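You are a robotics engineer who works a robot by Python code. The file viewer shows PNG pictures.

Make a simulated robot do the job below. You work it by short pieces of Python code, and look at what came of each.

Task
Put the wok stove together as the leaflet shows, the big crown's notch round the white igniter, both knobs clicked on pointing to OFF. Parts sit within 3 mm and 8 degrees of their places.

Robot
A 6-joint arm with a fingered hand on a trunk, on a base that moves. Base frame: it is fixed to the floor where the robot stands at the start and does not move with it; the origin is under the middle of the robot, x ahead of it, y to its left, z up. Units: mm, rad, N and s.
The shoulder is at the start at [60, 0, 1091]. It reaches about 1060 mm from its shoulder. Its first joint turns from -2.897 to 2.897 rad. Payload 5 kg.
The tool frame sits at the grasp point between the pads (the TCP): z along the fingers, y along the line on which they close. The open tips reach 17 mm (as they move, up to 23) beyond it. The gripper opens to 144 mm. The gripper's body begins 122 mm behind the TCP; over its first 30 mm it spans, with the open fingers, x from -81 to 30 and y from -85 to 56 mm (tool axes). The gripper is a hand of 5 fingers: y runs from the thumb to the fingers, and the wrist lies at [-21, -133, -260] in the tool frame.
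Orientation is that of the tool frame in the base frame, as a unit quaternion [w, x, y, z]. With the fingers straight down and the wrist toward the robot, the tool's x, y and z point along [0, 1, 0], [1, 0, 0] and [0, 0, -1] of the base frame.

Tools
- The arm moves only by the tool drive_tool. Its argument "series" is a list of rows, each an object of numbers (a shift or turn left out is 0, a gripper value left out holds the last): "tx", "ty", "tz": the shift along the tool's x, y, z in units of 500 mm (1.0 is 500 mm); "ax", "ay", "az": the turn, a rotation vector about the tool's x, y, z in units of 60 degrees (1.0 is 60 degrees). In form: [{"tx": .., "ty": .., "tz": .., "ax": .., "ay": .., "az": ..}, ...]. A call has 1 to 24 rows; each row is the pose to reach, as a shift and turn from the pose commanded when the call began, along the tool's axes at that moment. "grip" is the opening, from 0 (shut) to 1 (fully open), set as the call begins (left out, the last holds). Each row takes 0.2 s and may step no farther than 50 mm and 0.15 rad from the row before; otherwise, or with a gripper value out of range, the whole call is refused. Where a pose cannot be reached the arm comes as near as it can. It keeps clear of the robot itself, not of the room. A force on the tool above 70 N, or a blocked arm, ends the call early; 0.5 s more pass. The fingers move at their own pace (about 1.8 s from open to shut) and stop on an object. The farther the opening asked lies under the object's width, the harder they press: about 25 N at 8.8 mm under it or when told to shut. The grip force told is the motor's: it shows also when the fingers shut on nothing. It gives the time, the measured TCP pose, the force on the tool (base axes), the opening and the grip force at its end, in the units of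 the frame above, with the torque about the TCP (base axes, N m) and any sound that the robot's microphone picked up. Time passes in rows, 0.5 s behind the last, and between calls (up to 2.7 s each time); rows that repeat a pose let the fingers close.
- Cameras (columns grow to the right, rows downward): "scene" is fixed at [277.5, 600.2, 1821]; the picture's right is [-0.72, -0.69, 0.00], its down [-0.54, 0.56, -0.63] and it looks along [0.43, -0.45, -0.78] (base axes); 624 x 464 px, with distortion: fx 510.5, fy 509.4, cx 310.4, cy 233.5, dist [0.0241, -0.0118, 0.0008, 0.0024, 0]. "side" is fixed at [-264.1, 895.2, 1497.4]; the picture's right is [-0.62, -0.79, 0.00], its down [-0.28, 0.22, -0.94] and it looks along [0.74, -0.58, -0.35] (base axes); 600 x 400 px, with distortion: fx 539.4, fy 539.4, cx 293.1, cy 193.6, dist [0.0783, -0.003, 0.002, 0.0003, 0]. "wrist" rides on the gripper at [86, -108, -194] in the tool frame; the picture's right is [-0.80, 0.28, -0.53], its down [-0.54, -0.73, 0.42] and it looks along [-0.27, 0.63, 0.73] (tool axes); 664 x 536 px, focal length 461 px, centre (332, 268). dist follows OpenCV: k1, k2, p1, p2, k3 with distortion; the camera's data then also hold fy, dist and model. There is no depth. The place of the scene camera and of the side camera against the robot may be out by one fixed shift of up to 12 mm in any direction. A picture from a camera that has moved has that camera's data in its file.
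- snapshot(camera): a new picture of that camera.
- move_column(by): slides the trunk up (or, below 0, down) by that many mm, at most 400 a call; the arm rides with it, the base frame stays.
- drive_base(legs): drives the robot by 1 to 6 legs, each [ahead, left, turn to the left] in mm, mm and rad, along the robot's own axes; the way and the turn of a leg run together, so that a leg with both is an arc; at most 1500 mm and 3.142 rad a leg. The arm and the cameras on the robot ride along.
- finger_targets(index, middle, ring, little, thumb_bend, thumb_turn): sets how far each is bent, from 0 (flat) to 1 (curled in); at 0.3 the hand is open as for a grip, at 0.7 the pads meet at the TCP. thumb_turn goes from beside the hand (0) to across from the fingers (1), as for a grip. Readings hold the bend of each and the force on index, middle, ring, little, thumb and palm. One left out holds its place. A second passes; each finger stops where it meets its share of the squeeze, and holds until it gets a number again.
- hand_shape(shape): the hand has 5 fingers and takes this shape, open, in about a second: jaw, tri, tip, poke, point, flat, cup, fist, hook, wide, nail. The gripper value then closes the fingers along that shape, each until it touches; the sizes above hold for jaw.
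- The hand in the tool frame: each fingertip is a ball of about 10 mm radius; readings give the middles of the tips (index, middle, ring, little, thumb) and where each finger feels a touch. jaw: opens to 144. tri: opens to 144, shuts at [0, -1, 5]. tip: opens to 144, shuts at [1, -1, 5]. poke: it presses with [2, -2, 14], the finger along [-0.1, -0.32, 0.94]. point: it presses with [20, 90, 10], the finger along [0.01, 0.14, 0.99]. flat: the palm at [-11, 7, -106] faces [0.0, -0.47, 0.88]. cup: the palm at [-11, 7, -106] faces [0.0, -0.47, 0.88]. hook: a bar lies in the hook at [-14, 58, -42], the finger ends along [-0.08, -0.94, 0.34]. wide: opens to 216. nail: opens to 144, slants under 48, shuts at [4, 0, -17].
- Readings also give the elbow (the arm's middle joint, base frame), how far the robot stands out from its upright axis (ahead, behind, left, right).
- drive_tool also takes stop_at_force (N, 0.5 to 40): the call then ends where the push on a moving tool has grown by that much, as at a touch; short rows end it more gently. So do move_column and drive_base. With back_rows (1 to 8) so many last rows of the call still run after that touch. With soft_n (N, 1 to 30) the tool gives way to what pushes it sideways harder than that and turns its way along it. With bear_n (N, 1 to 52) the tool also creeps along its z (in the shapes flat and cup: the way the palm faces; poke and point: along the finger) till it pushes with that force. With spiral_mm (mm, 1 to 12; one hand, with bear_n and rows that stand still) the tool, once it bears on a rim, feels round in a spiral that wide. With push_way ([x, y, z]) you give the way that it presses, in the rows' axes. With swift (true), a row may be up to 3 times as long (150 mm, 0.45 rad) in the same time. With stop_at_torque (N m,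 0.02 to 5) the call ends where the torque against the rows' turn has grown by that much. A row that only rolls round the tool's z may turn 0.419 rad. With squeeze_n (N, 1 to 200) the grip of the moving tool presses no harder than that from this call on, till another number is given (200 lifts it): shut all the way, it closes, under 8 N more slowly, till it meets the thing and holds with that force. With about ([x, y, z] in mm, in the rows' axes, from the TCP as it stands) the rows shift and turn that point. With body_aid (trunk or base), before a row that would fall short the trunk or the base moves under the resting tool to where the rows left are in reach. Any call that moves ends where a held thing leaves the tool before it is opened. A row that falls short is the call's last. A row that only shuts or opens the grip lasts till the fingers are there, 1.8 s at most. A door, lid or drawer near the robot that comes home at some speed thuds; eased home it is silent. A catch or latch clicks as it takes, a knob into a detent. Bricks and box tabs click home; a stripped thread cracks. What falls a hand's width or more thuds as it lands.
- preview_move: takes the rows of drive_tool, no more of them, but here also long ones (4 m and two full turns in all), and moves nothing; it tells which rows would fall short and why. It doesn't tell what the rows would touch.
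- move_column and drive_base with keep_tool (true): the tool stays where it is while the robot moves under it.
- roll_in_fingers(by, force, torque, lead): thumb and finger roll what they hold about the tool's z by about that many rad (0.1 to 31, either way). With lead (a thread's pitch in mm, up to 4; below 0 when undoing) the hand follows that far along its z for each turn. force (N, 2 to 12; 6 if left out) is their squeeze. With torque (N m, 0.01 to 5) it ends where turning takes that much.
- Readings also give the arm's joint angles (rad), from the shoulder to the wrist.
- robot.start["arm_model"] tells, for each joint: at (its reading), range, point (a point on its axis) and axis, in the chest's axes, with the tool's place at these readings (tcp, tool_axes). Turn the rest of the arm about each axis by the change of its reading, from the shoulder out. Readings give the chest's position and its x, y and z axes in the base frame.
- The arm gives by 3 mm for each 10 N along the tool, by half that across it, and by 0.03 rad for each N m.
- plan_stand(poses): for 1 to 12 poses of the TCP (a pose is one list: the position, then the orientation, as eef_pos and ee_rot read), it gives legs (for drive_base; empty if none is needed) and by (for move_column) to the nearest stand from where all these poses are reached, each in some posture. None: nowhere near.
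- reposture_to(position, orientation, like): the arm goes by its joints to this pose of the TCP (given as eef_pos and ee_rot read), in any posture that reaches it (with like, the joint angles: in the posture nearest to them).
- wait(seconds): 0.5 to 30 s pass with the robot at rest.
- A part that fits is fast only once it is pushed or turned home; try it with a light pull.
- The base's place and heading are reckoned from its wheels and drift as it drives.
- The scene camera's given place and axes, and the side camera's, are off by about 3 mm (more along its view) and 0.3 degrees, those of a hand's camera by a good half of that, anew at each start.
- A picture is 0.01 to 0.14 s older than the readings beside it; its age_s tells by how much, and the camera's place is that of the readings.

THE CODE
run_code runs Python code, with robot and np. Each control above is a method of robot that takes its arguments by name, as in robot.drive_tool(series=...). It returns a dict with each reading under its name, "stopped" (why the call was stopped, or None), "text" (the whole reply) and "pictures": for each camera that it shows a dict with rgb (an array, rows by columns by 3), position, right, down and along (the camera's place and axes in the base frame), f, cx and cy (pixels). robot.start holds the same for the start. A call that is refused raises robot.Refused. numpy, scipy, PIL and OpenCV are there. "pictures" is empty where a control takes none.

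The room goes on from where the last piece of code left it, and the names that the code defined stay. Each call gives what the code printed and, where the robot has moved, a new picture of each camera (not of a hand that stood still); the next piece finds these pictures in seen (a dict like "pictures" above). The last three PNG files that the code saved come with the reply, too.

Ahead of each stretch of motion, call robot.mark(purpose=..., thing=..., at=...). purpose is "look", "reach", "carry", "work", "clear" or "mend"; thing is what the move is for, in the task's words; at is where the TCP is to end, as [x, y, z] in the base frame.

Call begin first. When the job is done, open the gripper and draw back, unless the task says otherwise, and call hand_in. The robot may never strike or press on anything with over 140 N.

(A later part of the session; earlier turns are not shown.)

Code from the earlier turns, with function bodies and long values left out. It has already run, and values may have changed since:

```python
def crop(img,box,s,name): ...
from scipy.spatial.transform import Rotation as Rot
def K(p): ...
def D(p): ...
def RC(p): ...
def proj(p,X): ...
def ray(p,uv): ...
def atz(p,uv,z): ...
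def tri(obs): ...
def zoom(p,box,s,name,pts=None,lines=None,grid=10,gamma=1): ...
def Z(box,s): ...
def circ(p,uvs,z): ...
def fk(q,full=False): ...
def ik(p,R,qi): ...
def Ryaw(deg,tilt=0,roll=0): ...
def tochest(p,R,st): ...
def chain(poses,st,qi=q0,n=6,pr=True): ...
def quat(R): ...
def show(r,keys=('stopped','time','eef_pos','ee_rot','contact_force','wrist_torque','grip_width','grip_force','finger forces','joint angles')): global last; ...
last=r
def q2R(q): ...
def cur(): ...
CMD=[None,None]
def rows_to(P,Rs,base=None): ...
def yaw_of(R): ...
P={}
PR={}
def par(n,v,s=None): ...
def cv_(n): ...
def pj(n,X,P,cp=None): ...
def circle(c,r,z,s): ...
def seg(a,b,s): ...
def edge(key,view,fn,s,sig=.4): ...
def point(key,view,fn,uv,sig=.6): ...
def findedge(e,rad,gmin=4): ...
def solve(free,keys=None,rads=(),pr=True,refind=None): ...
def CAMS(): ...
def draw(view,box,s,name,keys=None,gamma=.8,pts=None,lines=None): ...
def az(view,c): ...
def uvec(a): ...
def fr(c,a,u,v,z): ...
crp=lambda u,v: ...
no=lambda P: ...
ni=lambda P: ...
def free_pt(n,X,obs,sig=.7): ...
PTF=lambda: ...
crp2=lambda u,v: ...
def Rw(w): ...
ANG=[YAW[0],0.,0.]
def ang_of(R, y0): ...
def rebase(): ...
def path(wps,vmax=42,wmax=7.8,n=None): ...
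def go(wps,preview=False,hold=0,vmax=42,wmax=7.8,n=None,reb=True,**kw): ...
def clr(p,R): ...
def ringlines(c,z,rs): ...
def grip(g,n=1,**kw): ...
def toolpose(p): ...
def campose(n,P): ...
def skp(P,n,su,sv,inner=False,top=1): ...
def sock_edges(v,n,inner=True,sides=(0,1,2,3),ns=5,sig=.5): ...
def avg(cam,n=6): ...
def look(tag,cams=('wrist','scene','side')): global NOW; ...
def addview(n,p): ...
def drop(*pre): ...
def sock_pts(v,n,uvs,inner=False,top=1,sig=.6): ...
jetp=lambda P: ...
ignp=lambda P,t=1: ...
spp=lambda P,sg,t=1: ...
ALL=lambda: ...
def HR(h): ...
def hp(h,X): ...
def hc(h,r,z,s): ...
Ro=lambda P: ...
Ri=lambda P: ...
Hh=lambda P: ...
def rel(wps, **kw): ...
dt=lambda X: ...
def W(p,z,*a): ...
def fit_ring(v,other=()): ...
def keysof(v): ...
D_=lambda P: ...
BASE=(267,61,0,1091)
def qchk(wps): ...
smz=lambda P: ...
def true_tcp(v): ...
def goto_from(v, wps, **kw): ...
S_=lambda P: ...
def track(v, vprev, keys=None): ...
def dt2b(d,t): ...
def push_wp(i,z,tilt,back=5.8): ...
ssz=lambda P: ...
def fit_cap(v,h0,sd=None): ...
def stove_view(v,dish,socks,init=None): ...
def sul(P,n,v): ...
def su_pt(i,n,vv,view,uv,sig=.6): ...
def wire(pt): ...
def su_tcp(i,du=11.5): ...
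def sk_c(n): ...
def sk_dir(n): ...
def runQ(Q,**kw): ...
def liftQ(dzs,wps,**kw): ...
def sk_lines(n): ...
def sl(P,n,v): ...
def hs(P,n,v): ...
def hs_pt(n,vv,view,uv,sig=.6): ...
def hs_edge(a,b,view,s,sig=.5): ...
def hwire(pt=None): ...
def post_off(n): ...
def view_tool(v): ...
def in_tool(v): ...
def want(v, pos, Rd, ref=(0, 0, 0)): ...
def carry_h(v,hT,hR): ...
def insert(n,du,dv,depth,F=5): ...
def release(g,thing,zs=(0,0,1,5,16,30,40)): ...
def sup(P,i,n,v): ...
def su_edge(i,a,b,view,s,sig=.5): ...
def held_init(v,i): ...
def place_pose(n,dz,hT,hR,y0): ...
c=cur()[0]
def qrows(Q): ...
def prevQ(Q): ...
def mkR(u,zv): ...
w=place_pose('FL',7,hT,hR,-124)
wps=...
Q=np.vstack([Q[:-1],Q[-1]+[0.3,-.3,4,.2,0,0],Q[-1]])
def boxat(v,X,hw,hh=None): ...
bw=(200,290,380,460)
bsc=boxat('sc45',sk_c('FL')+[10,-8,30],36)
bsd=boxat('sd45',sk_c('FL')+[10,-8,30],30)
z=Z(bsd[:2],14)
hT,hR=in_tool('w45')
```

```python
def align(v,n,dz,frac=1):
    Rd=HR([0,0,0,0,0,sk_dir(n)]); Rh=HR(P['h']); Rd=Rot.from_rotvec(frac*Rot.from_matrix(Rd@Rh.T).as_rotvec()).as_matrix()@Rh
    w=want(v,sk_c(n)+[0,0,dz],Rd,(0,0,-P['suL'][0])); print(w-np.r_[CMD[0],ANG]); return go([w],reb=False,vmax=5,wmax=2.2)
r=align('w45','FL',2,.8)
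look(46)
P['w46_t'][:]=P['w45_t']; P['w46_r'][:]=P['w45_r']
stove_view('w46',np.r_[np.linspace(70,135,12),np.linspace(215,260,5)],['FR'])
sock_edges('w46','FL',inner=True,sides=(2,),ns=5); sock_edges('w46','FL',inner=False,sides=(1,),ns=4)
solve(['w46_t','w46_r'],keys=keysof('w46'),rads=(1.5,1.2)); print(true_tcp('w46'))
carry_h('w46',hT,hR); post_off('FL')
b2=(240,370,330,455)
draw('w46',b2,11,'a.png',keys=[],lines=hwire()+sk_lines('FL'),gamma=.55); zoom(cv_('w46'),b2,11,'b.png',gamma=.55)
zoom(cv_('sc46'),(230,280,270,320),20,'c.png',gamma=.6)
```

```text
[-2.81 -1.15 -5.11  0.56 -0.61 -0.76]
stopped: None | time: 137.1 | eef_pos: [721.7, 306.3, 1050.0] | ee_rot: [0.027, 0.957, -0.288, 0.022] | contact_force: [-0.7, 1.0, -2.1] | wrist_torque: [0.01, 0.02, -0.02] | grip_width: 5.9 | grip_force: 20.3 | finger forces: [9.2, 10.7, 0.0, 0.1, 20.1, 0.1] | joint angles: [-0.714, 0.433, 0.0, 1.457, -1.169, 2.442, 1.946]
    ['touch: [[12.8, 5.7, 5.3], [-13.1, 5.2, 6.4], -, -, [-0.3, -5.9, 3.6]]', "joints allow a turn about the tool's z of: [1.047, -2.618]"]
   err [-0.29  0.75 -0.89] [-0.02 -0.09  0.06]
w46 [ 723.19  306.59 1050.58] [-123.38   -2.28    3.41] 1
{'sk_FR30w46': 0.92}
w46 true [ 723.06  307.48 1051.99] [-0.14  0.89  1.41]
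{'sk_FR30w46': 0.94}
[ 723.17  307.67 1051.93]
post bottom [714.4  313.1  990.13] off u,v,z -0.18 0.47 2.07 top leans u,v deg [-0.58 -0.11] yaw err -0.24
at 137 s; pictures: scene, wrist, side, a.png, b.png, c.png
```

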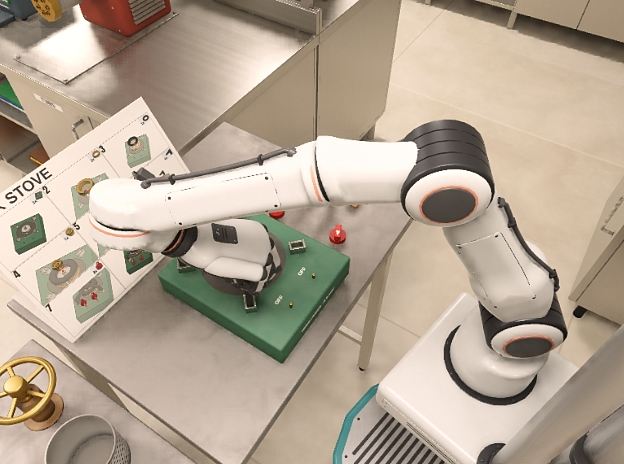

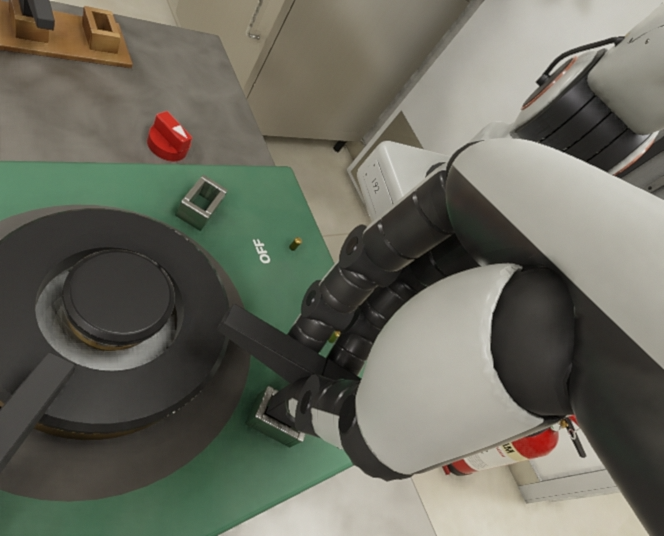

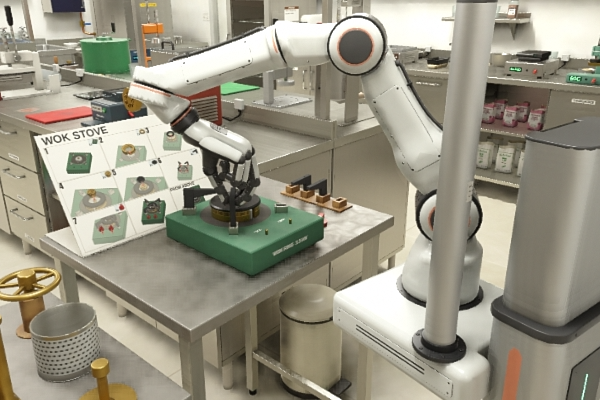

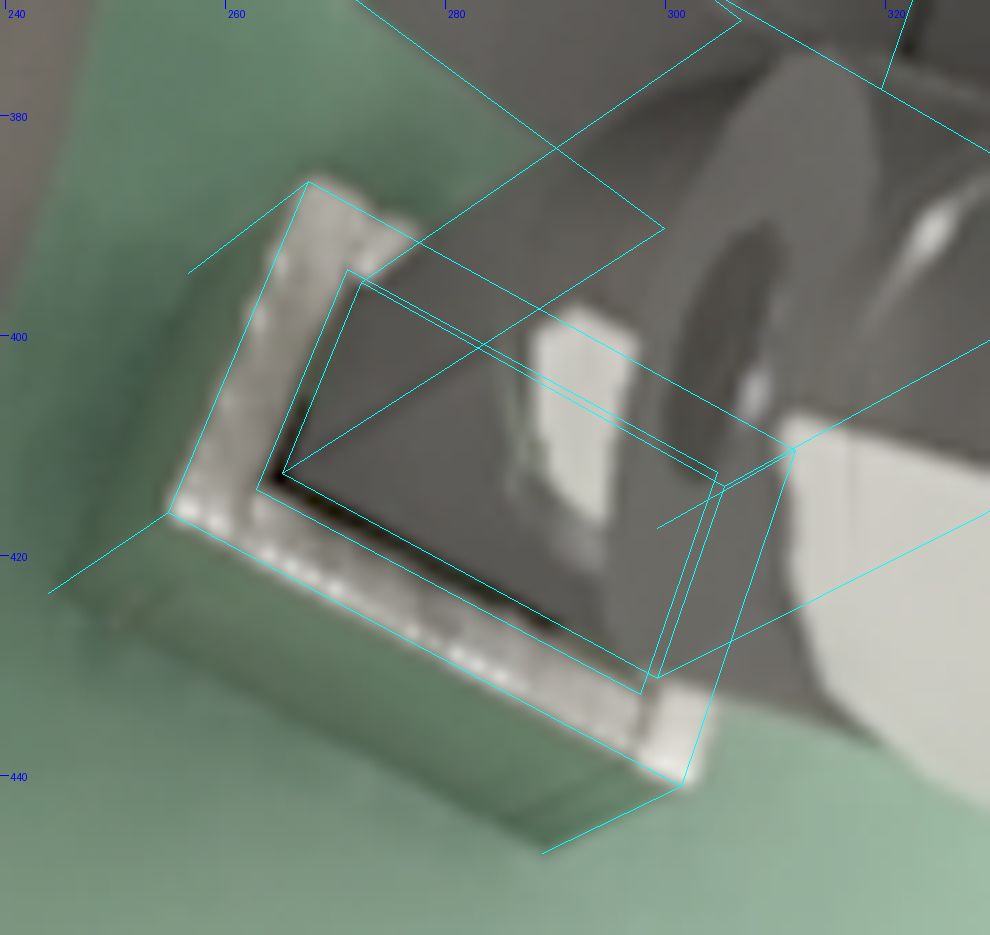

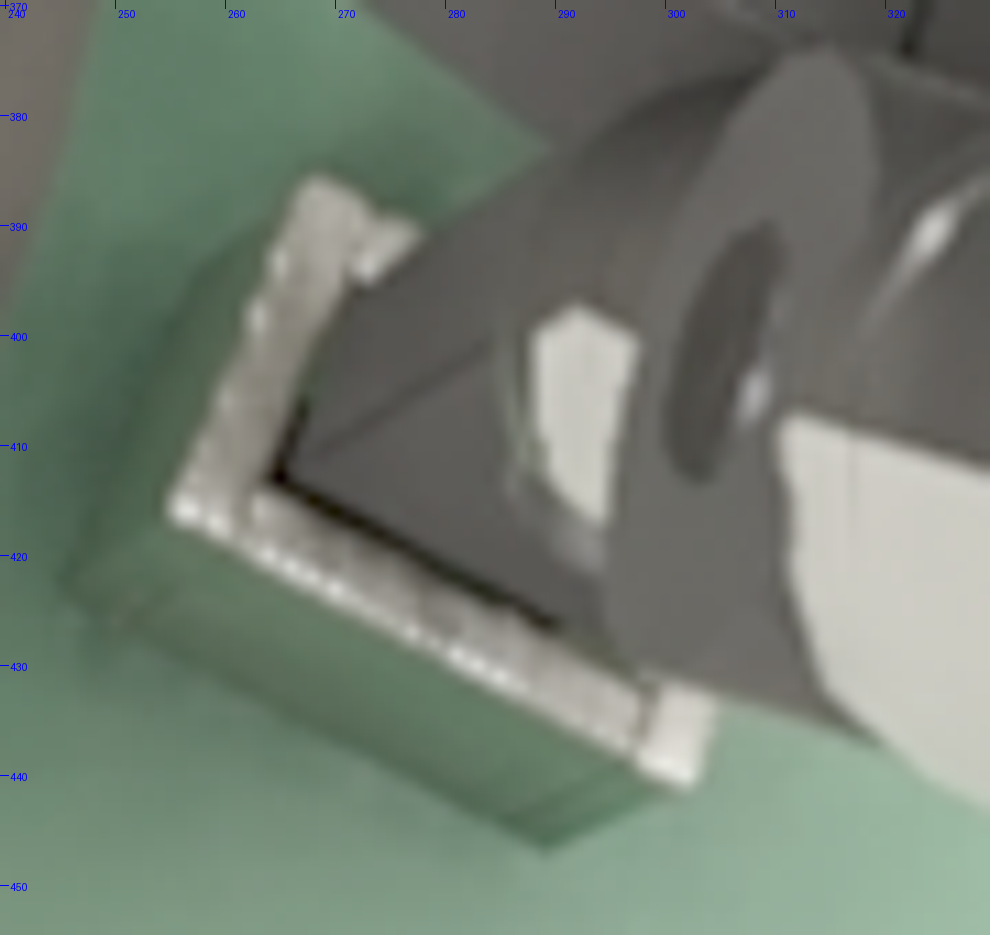

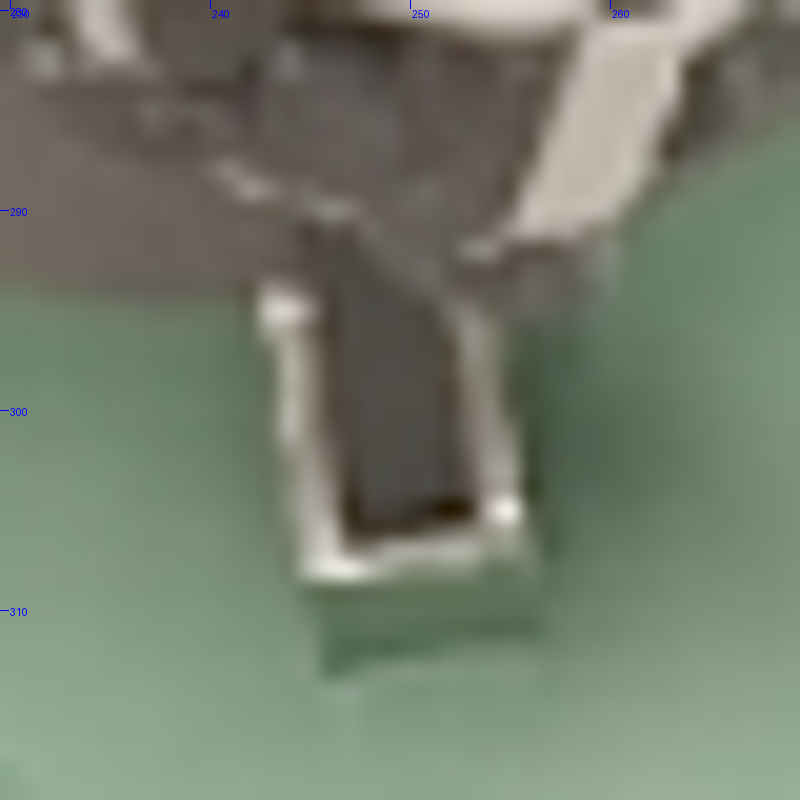

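```python
r=insert('FL',0.3,0.3,24)
look(47)
P['w47_t'][:]=P['w46_t']; P['w47_r'][:]=P['w46_r']
carry_h('w47',hT,hR); post_off('FL')
zoom(cv_('w47'),bw,5,'a.png',gamma=.55)
draw('sd47',bsd,14,'c.png',keys=[],lines=hwire()+sk_lines('FL'),gamma=.6)
```

```text
stopped: stopped in row 8: the force on the tool changed by as much as was asked; the commanded pose now lies on the row's line, as far along as the tool got | time: 139.4 | eef_pos: [721.6, 304.8, 1031.8] | ee_rot: [0.026, 0.957, -0.288, 0.023] | contact_force: [0.8, 0.3, 0.0] | wrist_torque: [0.0, 0.01, 0.05] | grip_width: 6.0 | grip_force: 19.7 | finger forces: [9.1, 10.8, 0.0, 0.1, 20.9, 0.1] | joint angles: [-0.712, 0.443, 0.0, 1.489, -1.11, 2.363, 2.011]
    ['touch: [[11.7, 6.1, 5.0], [-13.0, 4.4, 6.3], -, -, [-1.0, -6.8, 3.8]]', "joints allow a turn about the tool's z of: [1.047, -2.618]", "stopped in row 8: the force on the tool changed by as much as was asked; the commanded pose now lies on the row's line, as far along as the tool got"]
went [ -0.1  -1.5 -18.2]
w47 [ 721.69  305.18 1032.06] [-123.45   -2.26    3.3 ] 1
post bottom [712.82 311.79 971.63] off u,v,z -0.73 -1.5 -16.43 top leans u,v deg [-0.48 -0.13] yaw err -0.3
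at 139 s; pictures: scene, wrist, side, a.png, c.png
```

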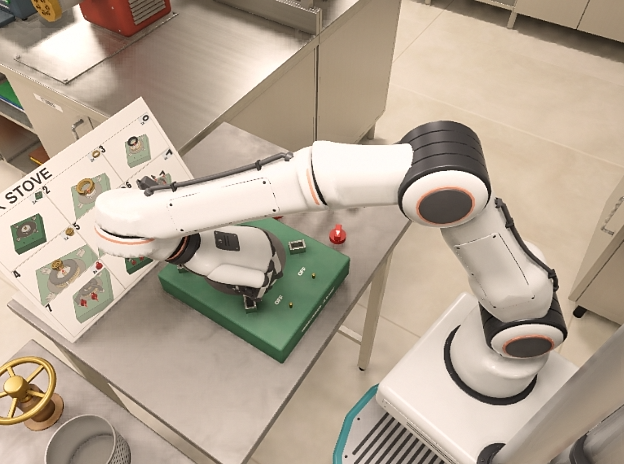

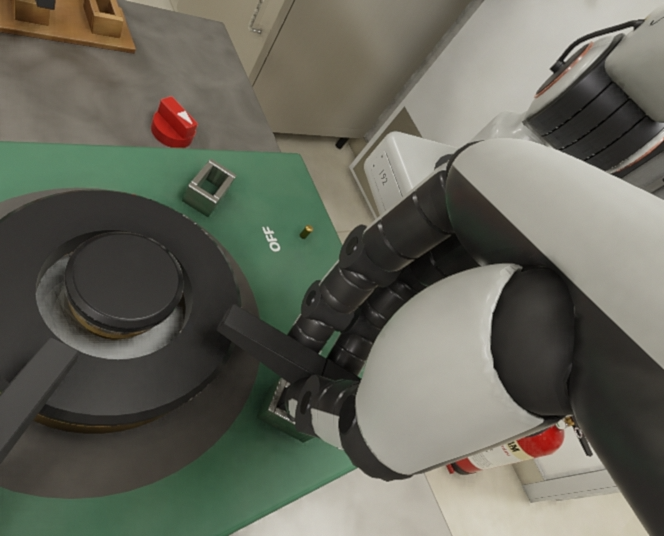

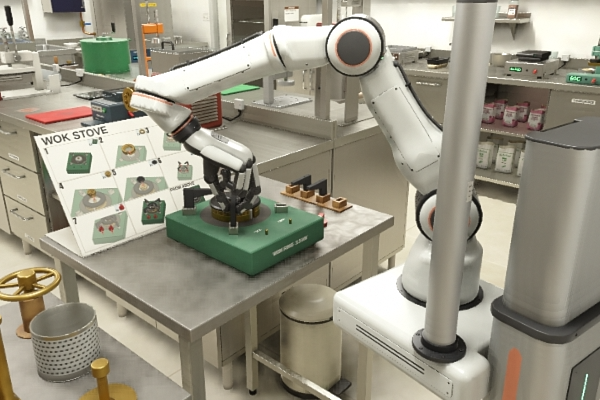

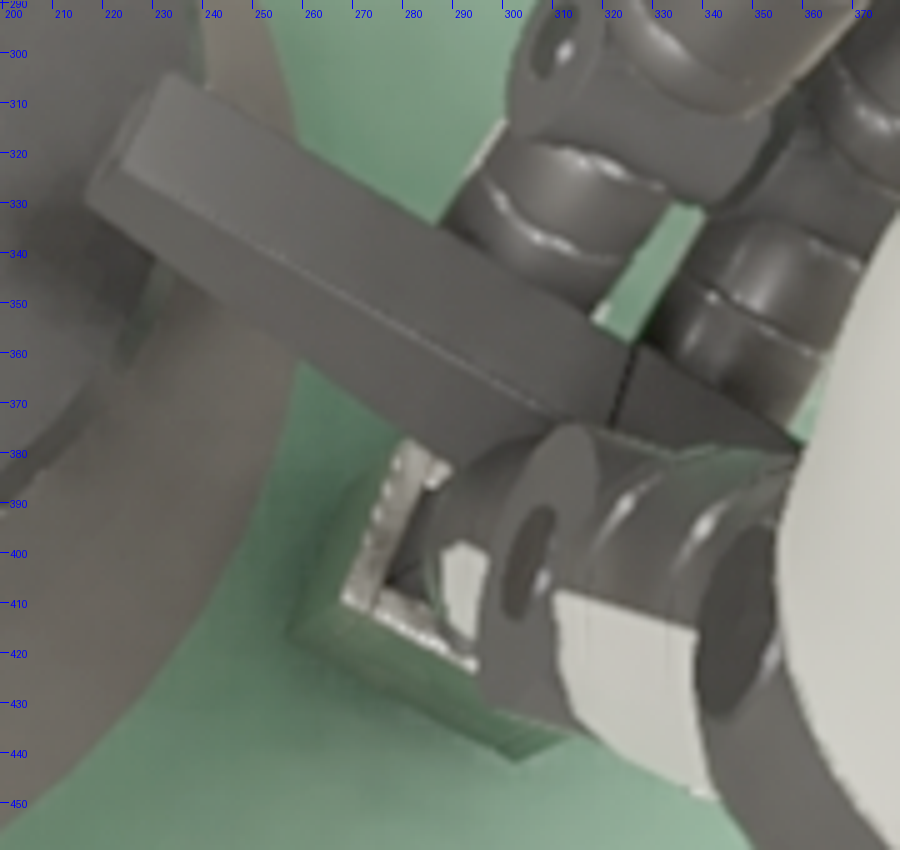

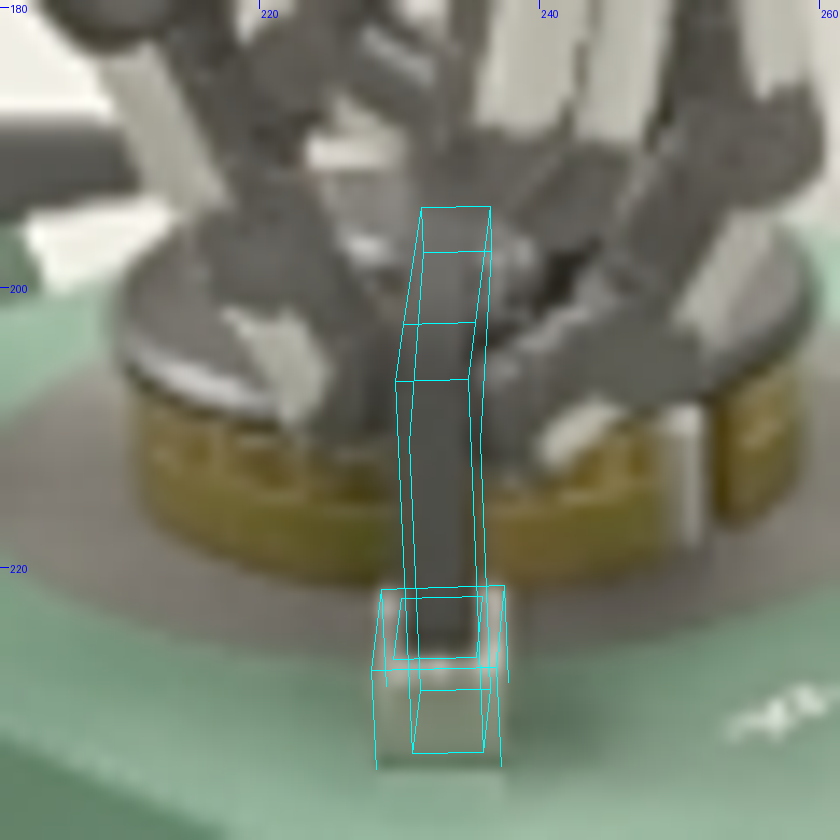

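```python
r=release(0.165,'pan support 2')
look(48)
t=su_tcp(3); y3=P['su3'][2]-90
if not r['stopped'] and r['grip_width']>20:
    robot.mark(purpose='reach',thing='pan support 3',at=[float(t[0]),float(t[1]),966.])
    wps=[(805,165,1082,-70),(t[0]-8,t[1]+20,1030,y3-4),(t[0]-.5,t[1]-1.5,997,y3)]
    rebase(); Q=path(wps); qrows(Q)
    r=runQ(Q)
    look(49)
    L=[]
    for i in (3,2): L+=wire(lambda n,vv:sup(P,i,n,vv))
    zoom(cv_('w49'),(160,240,460,536),3.4,'a.png',lines=L,grid=20,gamma=.6)
zoom(cv_('w48'),(160,300,400,500),4,'b.png',gamma=.55)
```

```text
stopped: None | time: 142.0 | eef_pos: [720.9, 306.9, 1071.3] | ee_rot: [0.026, 0.957, -0.289, 0.021] | contact_force: [0.3, 0.1, -0.2] | wrist_torque: [0.03, -0.01, 0.02] | grip_width: 23.6 | grip_force: 0.1 | finger forces: [0.1, 0.0, 0.0, 0.1, 0.0, 0.0] | joint angles: [-0.714, 0.417, 0.0, 1.428, -1.237, 2.529, 1.869]
    ["joints allow a turn about the tool's z of: [1.222, -2.618]"]
   err [-0.7  2.1 -0.5] [ 0.07  0.22 -0.12]
w48 [ 721.24  307.59 1071.75] [-123.31   -2.22    3.18] 1
max step 0.42 min q5 0.58 max err 0.0 end [ 0.34  0.2   0.    1.9   0.45  0.64 -1.15]
stopped: None | time: 147.2 | eef_pos: [908.0, -57.0, 996.4] | ee_rot: [-0.002, 0.638, 0.77, 0.001] | contact_force: [-0.3, 1.0, 0.1] | wrist_torque: [-0.04, 0.0, -0.03] | grip_width: 23.6 | grip_force: 0.2 | finger forces: [0.0, 0.0, 0.1, 0.0, 0.0, 0.1] | joint angles: [0.347, 0.201, 0.0, 1.899, 0.461, 0.648, -1.155]
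    ["joints allow a turn about the tool's z of: [0.175, -1.571]"]
   err [-1.26 -0.73 -0.6 ] [0.23 0.1  0.05]
w49 [908.99 -56.86 996.63] [10.71 -0.14  0.3 ] 1
at 147 s; pictures: scene, wrist, side, a.png, b.png
```

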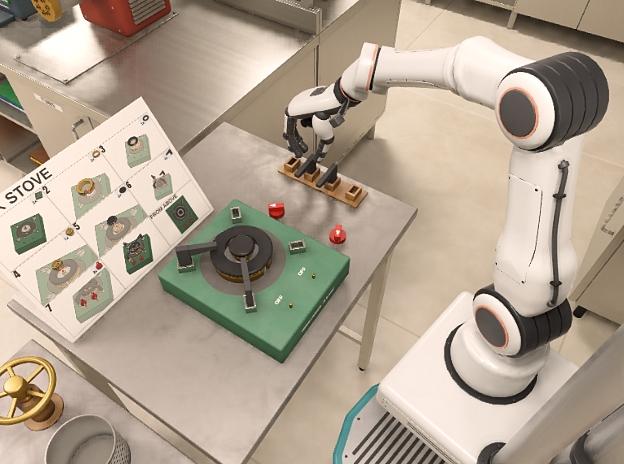

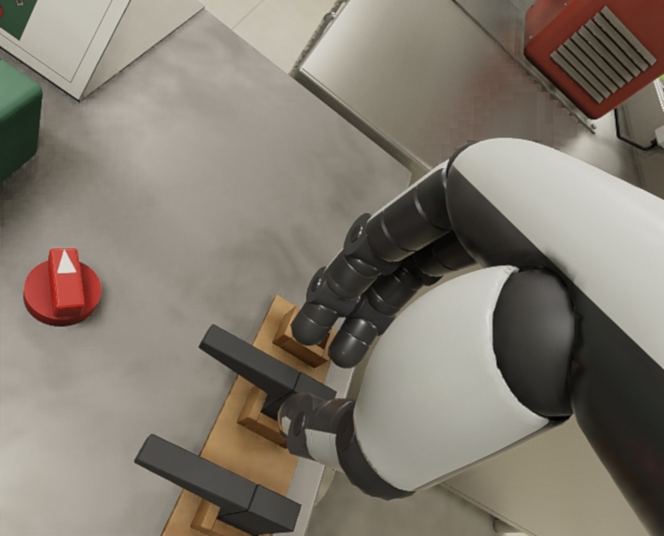

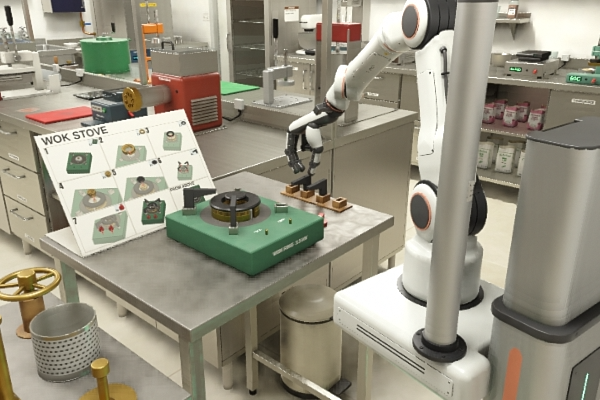

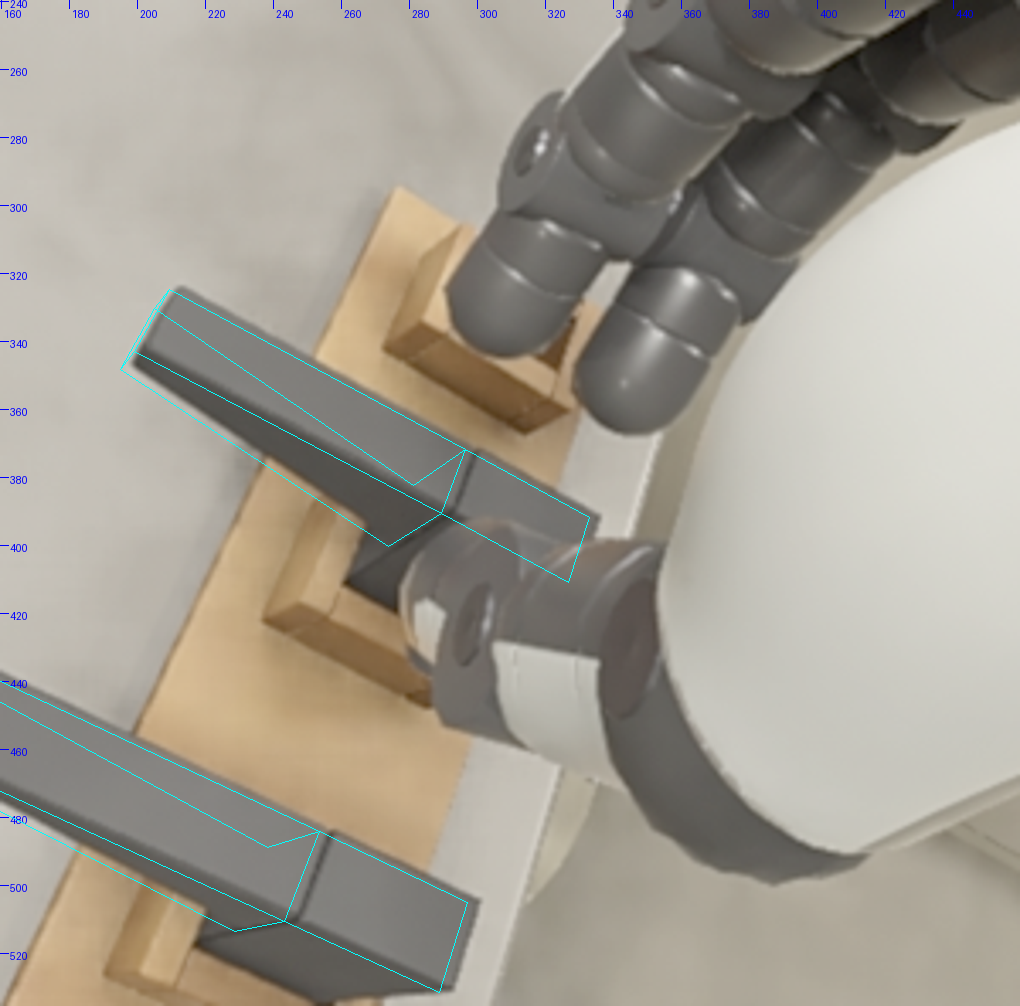

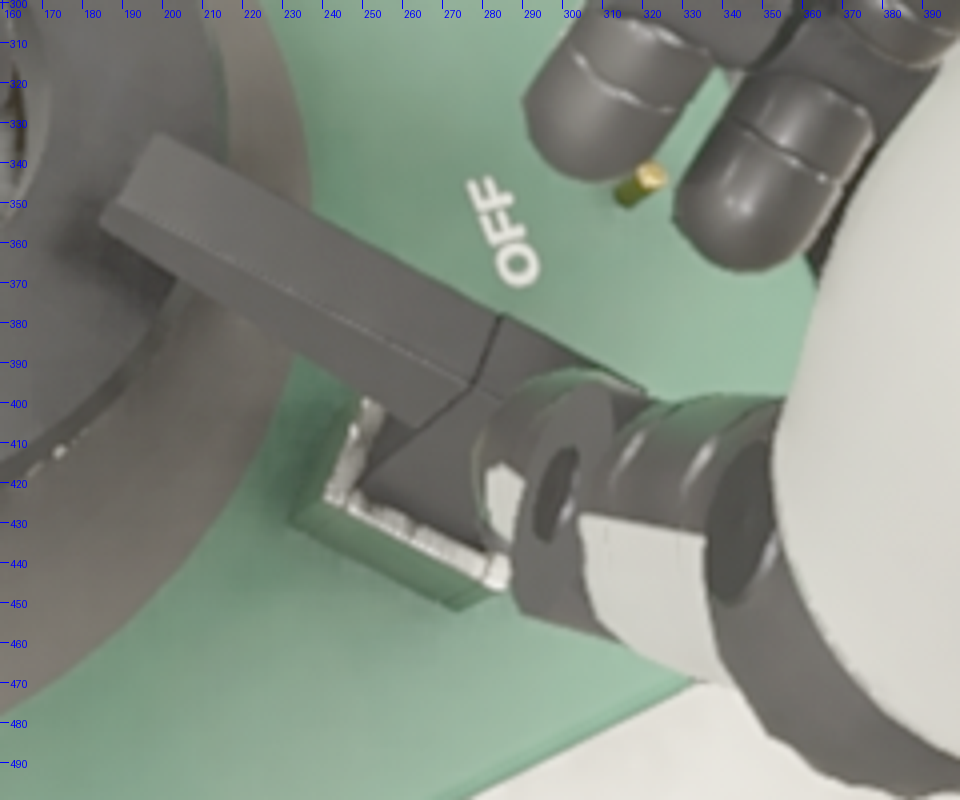

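```python
z=Z((160,240),3.4)
su_pt(3,'tip',-1,'w49',z(179,285)); su_pt(3,'tipb',1,'w49',z(132,362),.7); su_pt(3,'seam',-1,'w49',z(477,449)); su_pt(3,'back',-1,'w49',z(601,515))
su_pt(2,'seam',-1,'w49',z(332,831)); su_pt(2,'seam',1,'w49',z(296,921)); su_pt(2,'back',-1,'w49',z(480,901)); su_pt(2,'back',1,'w49',z(452,990))
solve(['w49_t','w49_r'],keys=keysof('w49')); print(true_tcp('w49'),P['w49_t'],P['w49_r'],su_tcp(3))
w=place_pose('BR',7,hT,hR,55); print(w)
t=su_tcp(3)
wps=[(t[0],t[1],966,y3),(t[0],t[1]+2,1012,y3+1),(903,40,1062,28),(w[0]+1,w[1]-14,1078,w[3]-3,w[4],w[5]),tuple(w),tuple(w-[0,0,24,0,0,0])]
rebase(); Q=path(wps); qrows(Q); prevQ(Q)
q=np.array(last['joint angles'])
for ww in Q:
    q,e=ik(*tochest(ww[:3],Rw(ww),BASE),q); print(ww.round(0),q.round(2))
```

```text
{'su3_tipb1w49': 1.03}
[908.38 -56.03 994.88] [-0.61  0.83 -1.75] [-0.01  0.01  0.02] [909.76 -54.77   0.  ]
[ 890.54  190.12 1056.76   56.75   -2.45    2.92]
max step 0.1 min q5 0.6 max err 0.0 end [ 0.02  0.25  0.    1.76  0.49  1.08 -1.7 ]
11 rows; every row is in reach
[909. -56. 976.  11.   0.   0.] [ 0.34  0.23  0.    1.92  0.51  0.6  -1.19]
[910. -54. 990.  11.   0.   0.] [ 0.34  0.21  0.    1.9   0.47  0.63 -1.16]
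[ 909.  -44. 1027.   14.    0.    0.] [ 0.33  0.17  0.    1.86  0.39  0.73 -1.15]
[ 907.   -9. 1047.   20.    0.    0.] [ 0.28  0.14  0.    1.84  0.37  0.81 -1.2 ]
[ 904.   29. 1060.   26.    0.    0.] [ 0.23  0.13  0.    1.83  0.36  0.88 -1.27]
[ 901.   69. 1067.   33.   -0.    0.] [ 0.18  0.13  0.    1.81  0.37  0.94 -1.35]
[ 897.  108. 1073.   41.   -1.    1.] [ 0.13  0.14  0.    1.78  0.4   1.01 -1.45]
[ 894.  147. 1077.   48.   -2.    2.] [ 0.08  0.17  0.    1.75  0.41  1.09 -1.55]
[ 891.  183. 1073.   55.   -2.    3.] [ 0.03  0.21  0.    1.71  0.42  1.15 -1.64]
[ 891.  190. 1047.   57.   -2.    3.] [ 0.02  0.24  0.    1.74  0.46  1.11 -1.68]
[ 891.  190. 1033.   57.   -2.    3.] [ 0.02  0.25  0.    1.76  0.49  1.08 -1.7 ]
at 147 s; pictures: scene, wrist, side
```

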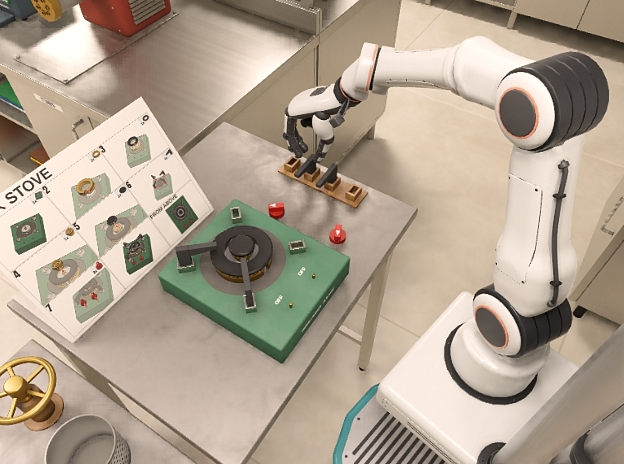

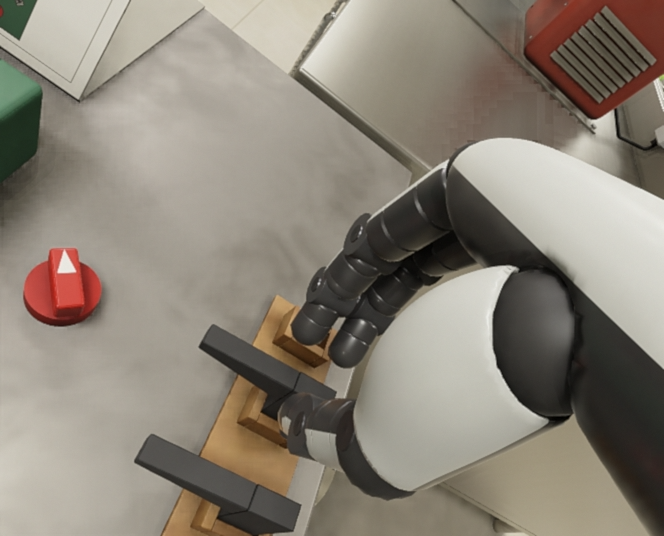

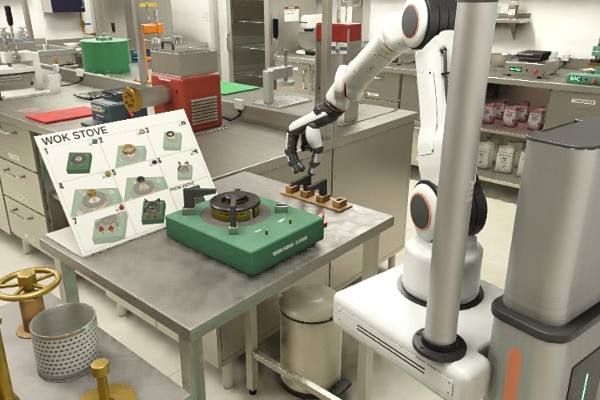

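```python
r=goto_from('w49',[W(su_tcp(3)+[-.5,0,0],965.5,y3)],vmax=12,stop_at_force=8)
look(50,('wrist',))
if not r['stopped']:
    r=grip(0.0,n=6,squeeze_n=20)
    look(51,('wrist',))
    zoom(cv_('w51'),(200,270,400,470),5,'b.png',gamma=.55)
```

```text
stopped: None | time: 148.9 | eef_pos: [910.5, -55.7, 966.7] | ee_rot: [0.002, 0.638, 0.77, 0.0] | contact_force: [-0.4, 0.5, 0.1] | wrist_torque: [-0.01, 0.02, -0.01] | grip_width: 23.6 | grip_force: 0.1 | finger forces: [0.0, 0.0, 0.1, 0.0, 0.1, 0.1] | joint angles: [0.344, 0.237, 0.0, 1.93, 0.548, 0.576, -1.218]
    ["joints allow a turn about the tool's z of: [0.175, -1.571]"]
   err [ 1.62  0.04 -0.32] [-0.15 -0.18  0.05]
w50 [910.12 -55.   967.85] [10.74 -0.17 -0.01] 1
stopped: None | time: 151.1 | eef_pos: [910.7, -55.6, 966.7] | ee_rot: [0.002, 0.638, 0.77, 0.0] | contact_force: [0.6, 1.2, 0.0] | wrist_torque: [0.02, 0.0, 0.01] | grip_width: 7.8 | grip_force: 20.0 | finger forces: [9.0, 8.5, 0.0, 0.0, 17.3, 0.0] | joint angles: [0.344, 0.237, 0.0, 1.93, 0.552, 0.574, -1.222]
    ['mean force: [0.42, 0.21, -0.05]', 'touch: [[11.7, 5.9, 4.8], [-12.7, 5.3, 4.7], -, -, [-0.1, -5.2, 4.1]]', "joints allow a turn about the tool's z of: [0.175, -1.571]"]
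    [[12.3, 14.3, 6.0], [-13.2, 13.1, 5.5], [-35.2, -7.0, -92.0], [-52.1, -7.8, -99.9], [-0.2, -14.1, 4.1]]
w51 [910.36 -54.93 967.78] [10.78 -0.23 -0.03] 1
at 151 s; pictures: scene, wrist, side, b.png
```

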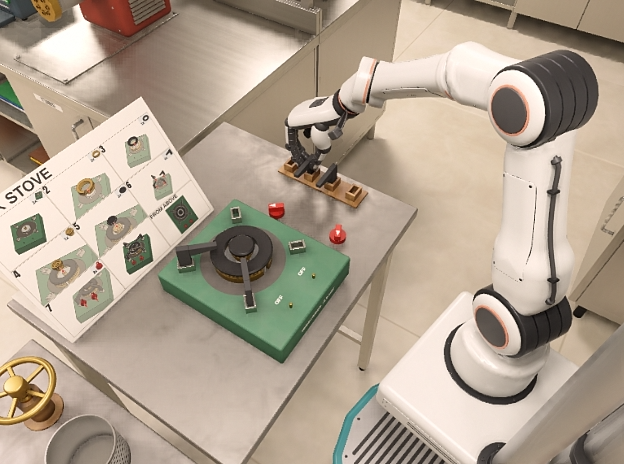

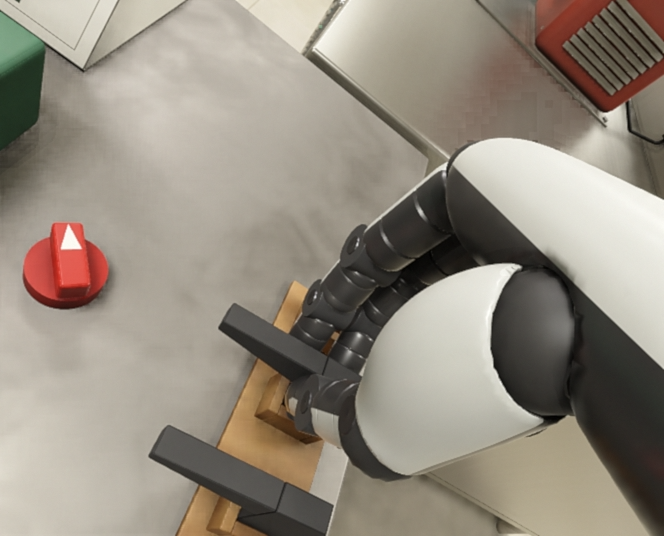

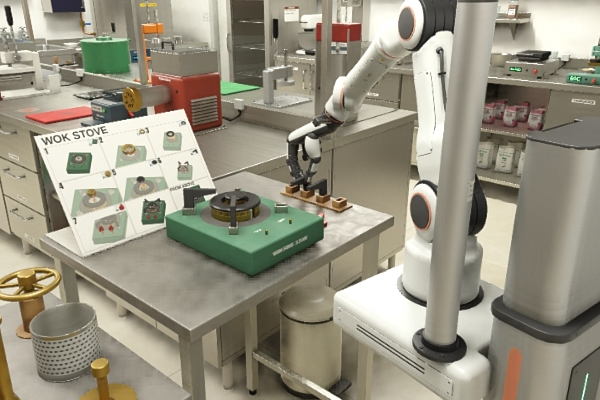

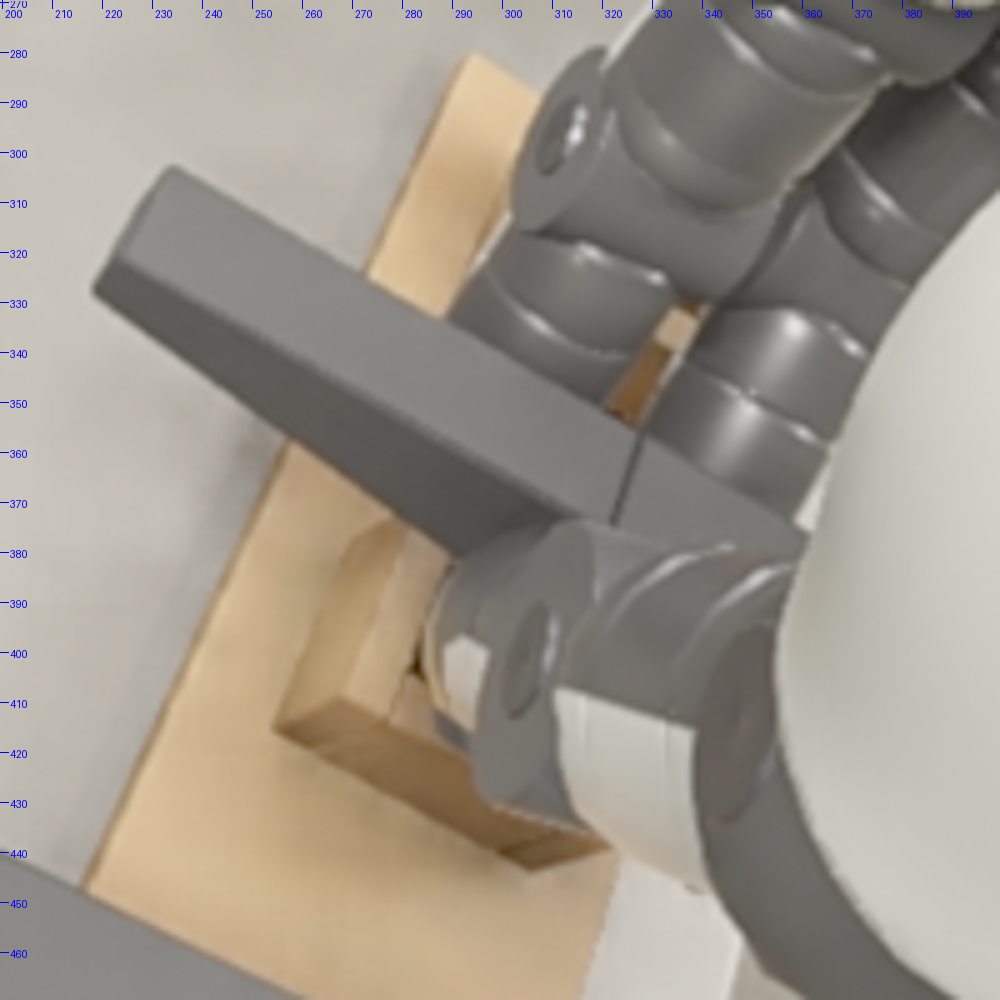

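```python
hT=hT+[0,0,-1.0]
w=place_pose('BR',6.5,hT,hR,55); c=cur()[0]
wps=[(c[0],c[1]+2,c[2]+48,y3+1),(904,40,1064,28),(w[0]+1,w[1]-14,1076,w[3]-3,w[4],w[5]),tuple(w)]
Q=liftQ([4,13,27],wps,vmax=36)
Q=np.vstack([Q[:-1],Q[-1]+[0,-.3,3,-.1,0,0],Q[-1]]); print(Q.round(1))
robot.mark(purpose='carry',thing='pan support 3',at=[float(w[0]),float(w[1]),1031.])
r=runQ(Q)
look(52)
carry_h('w52',hT,hR); post_off('BR')
bsc=boxat('sc52',sk_c('BR')+[-10,8,30],36); bsd=boxat('sd52',sk_c('BR')+[-10,8,30],30); print(bsc,bsd)
zoom(cv_('w52'),bw,6,'a.png',gamma=.55); zoom(cv_('sc52'),bsc,12,'b.png',gamma=.6); zoom(cv_('sd52'),bsd,14,'c.png',gamma=.6)
```

```text
[[ 910.7  -55.6  970.7   10.7   -0.1   -0.2]
 [ 910.7  -55.6  979.7   10.7   -0.1   -0.2]
 [ 910.7  -55.6  993.7   10.7   -0.1   -0.2]
 [ 910.7  -54.2 1011.2   11.4   -0.    -0. ]
 [ 909.8  -37.7 1034.8   15.     0.     0. ]
 [ 907.6   -6.8 1050.9   20.1    0.     0. ]
 [ 905.1   26.6 1061.3   25.7    0.     0. ]
 [ 902.2   61.  1067.1   31.8   -0.2    0.2]
 [ 899.    95.7 1071.    38.2   -0.8    1. ]
 [ 895.6  130.4 1074.    44.8   -1.7    2. ]
 [ 892.4  165.3 1075.8   51.5   -2.4    2.8]
 [ 890.9  185.  1066.3   55.6   -2.4    2.9]
 [ 890.5  189.9 1058.3   56.7   -2.4    2.9]
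 [ 890.5  190.2 1055.3   56.8   -2.4    2.9]]
stopped: None | time: 154.9 | eef_pos: [891.4, 189.0, 1056.2] | ee_rot: [-0.018, 0.288, 0.957, 0.026] | contact_force: [-0.6, -0.8, -2.0] | wrist_torque: [0.03, 0.0, -0.04] | grip_width: 7.3 | grip_force: 20.2 | finger forces: [8.7, 8.7, 0.1, 0.0, 17.4, 0.1] | joint angles: [0.021, 0.229, 0.0, 1.724, 0.436, 1.129, -1.665]
    ['touch: [[12.1, 7.3, 5.8], [-13.2, 5.6, 5.2], -, -, [-0.3, -5.9, 4.1]]', "joints allow a turn about the tool's z of: [0.698, -1.222]"]
   err [ 0.88 -1.18  0.94] [-0.2   0.03 -0.19]
w52 [ 891.36  189.1  1056.16] [56.65 -2.27  2.94] 1
post bottom [900.62 183.22 995.46] off u,v,z -1.29 0.63 7.4 top leans u,v deg [-0.02 -0.18] yaw err -0.09
(197, 171, 269, 243) (205, 150, 265, 210)
at 155 s; pictures: scene, wrist, side, a.png, b.png, c.png
```

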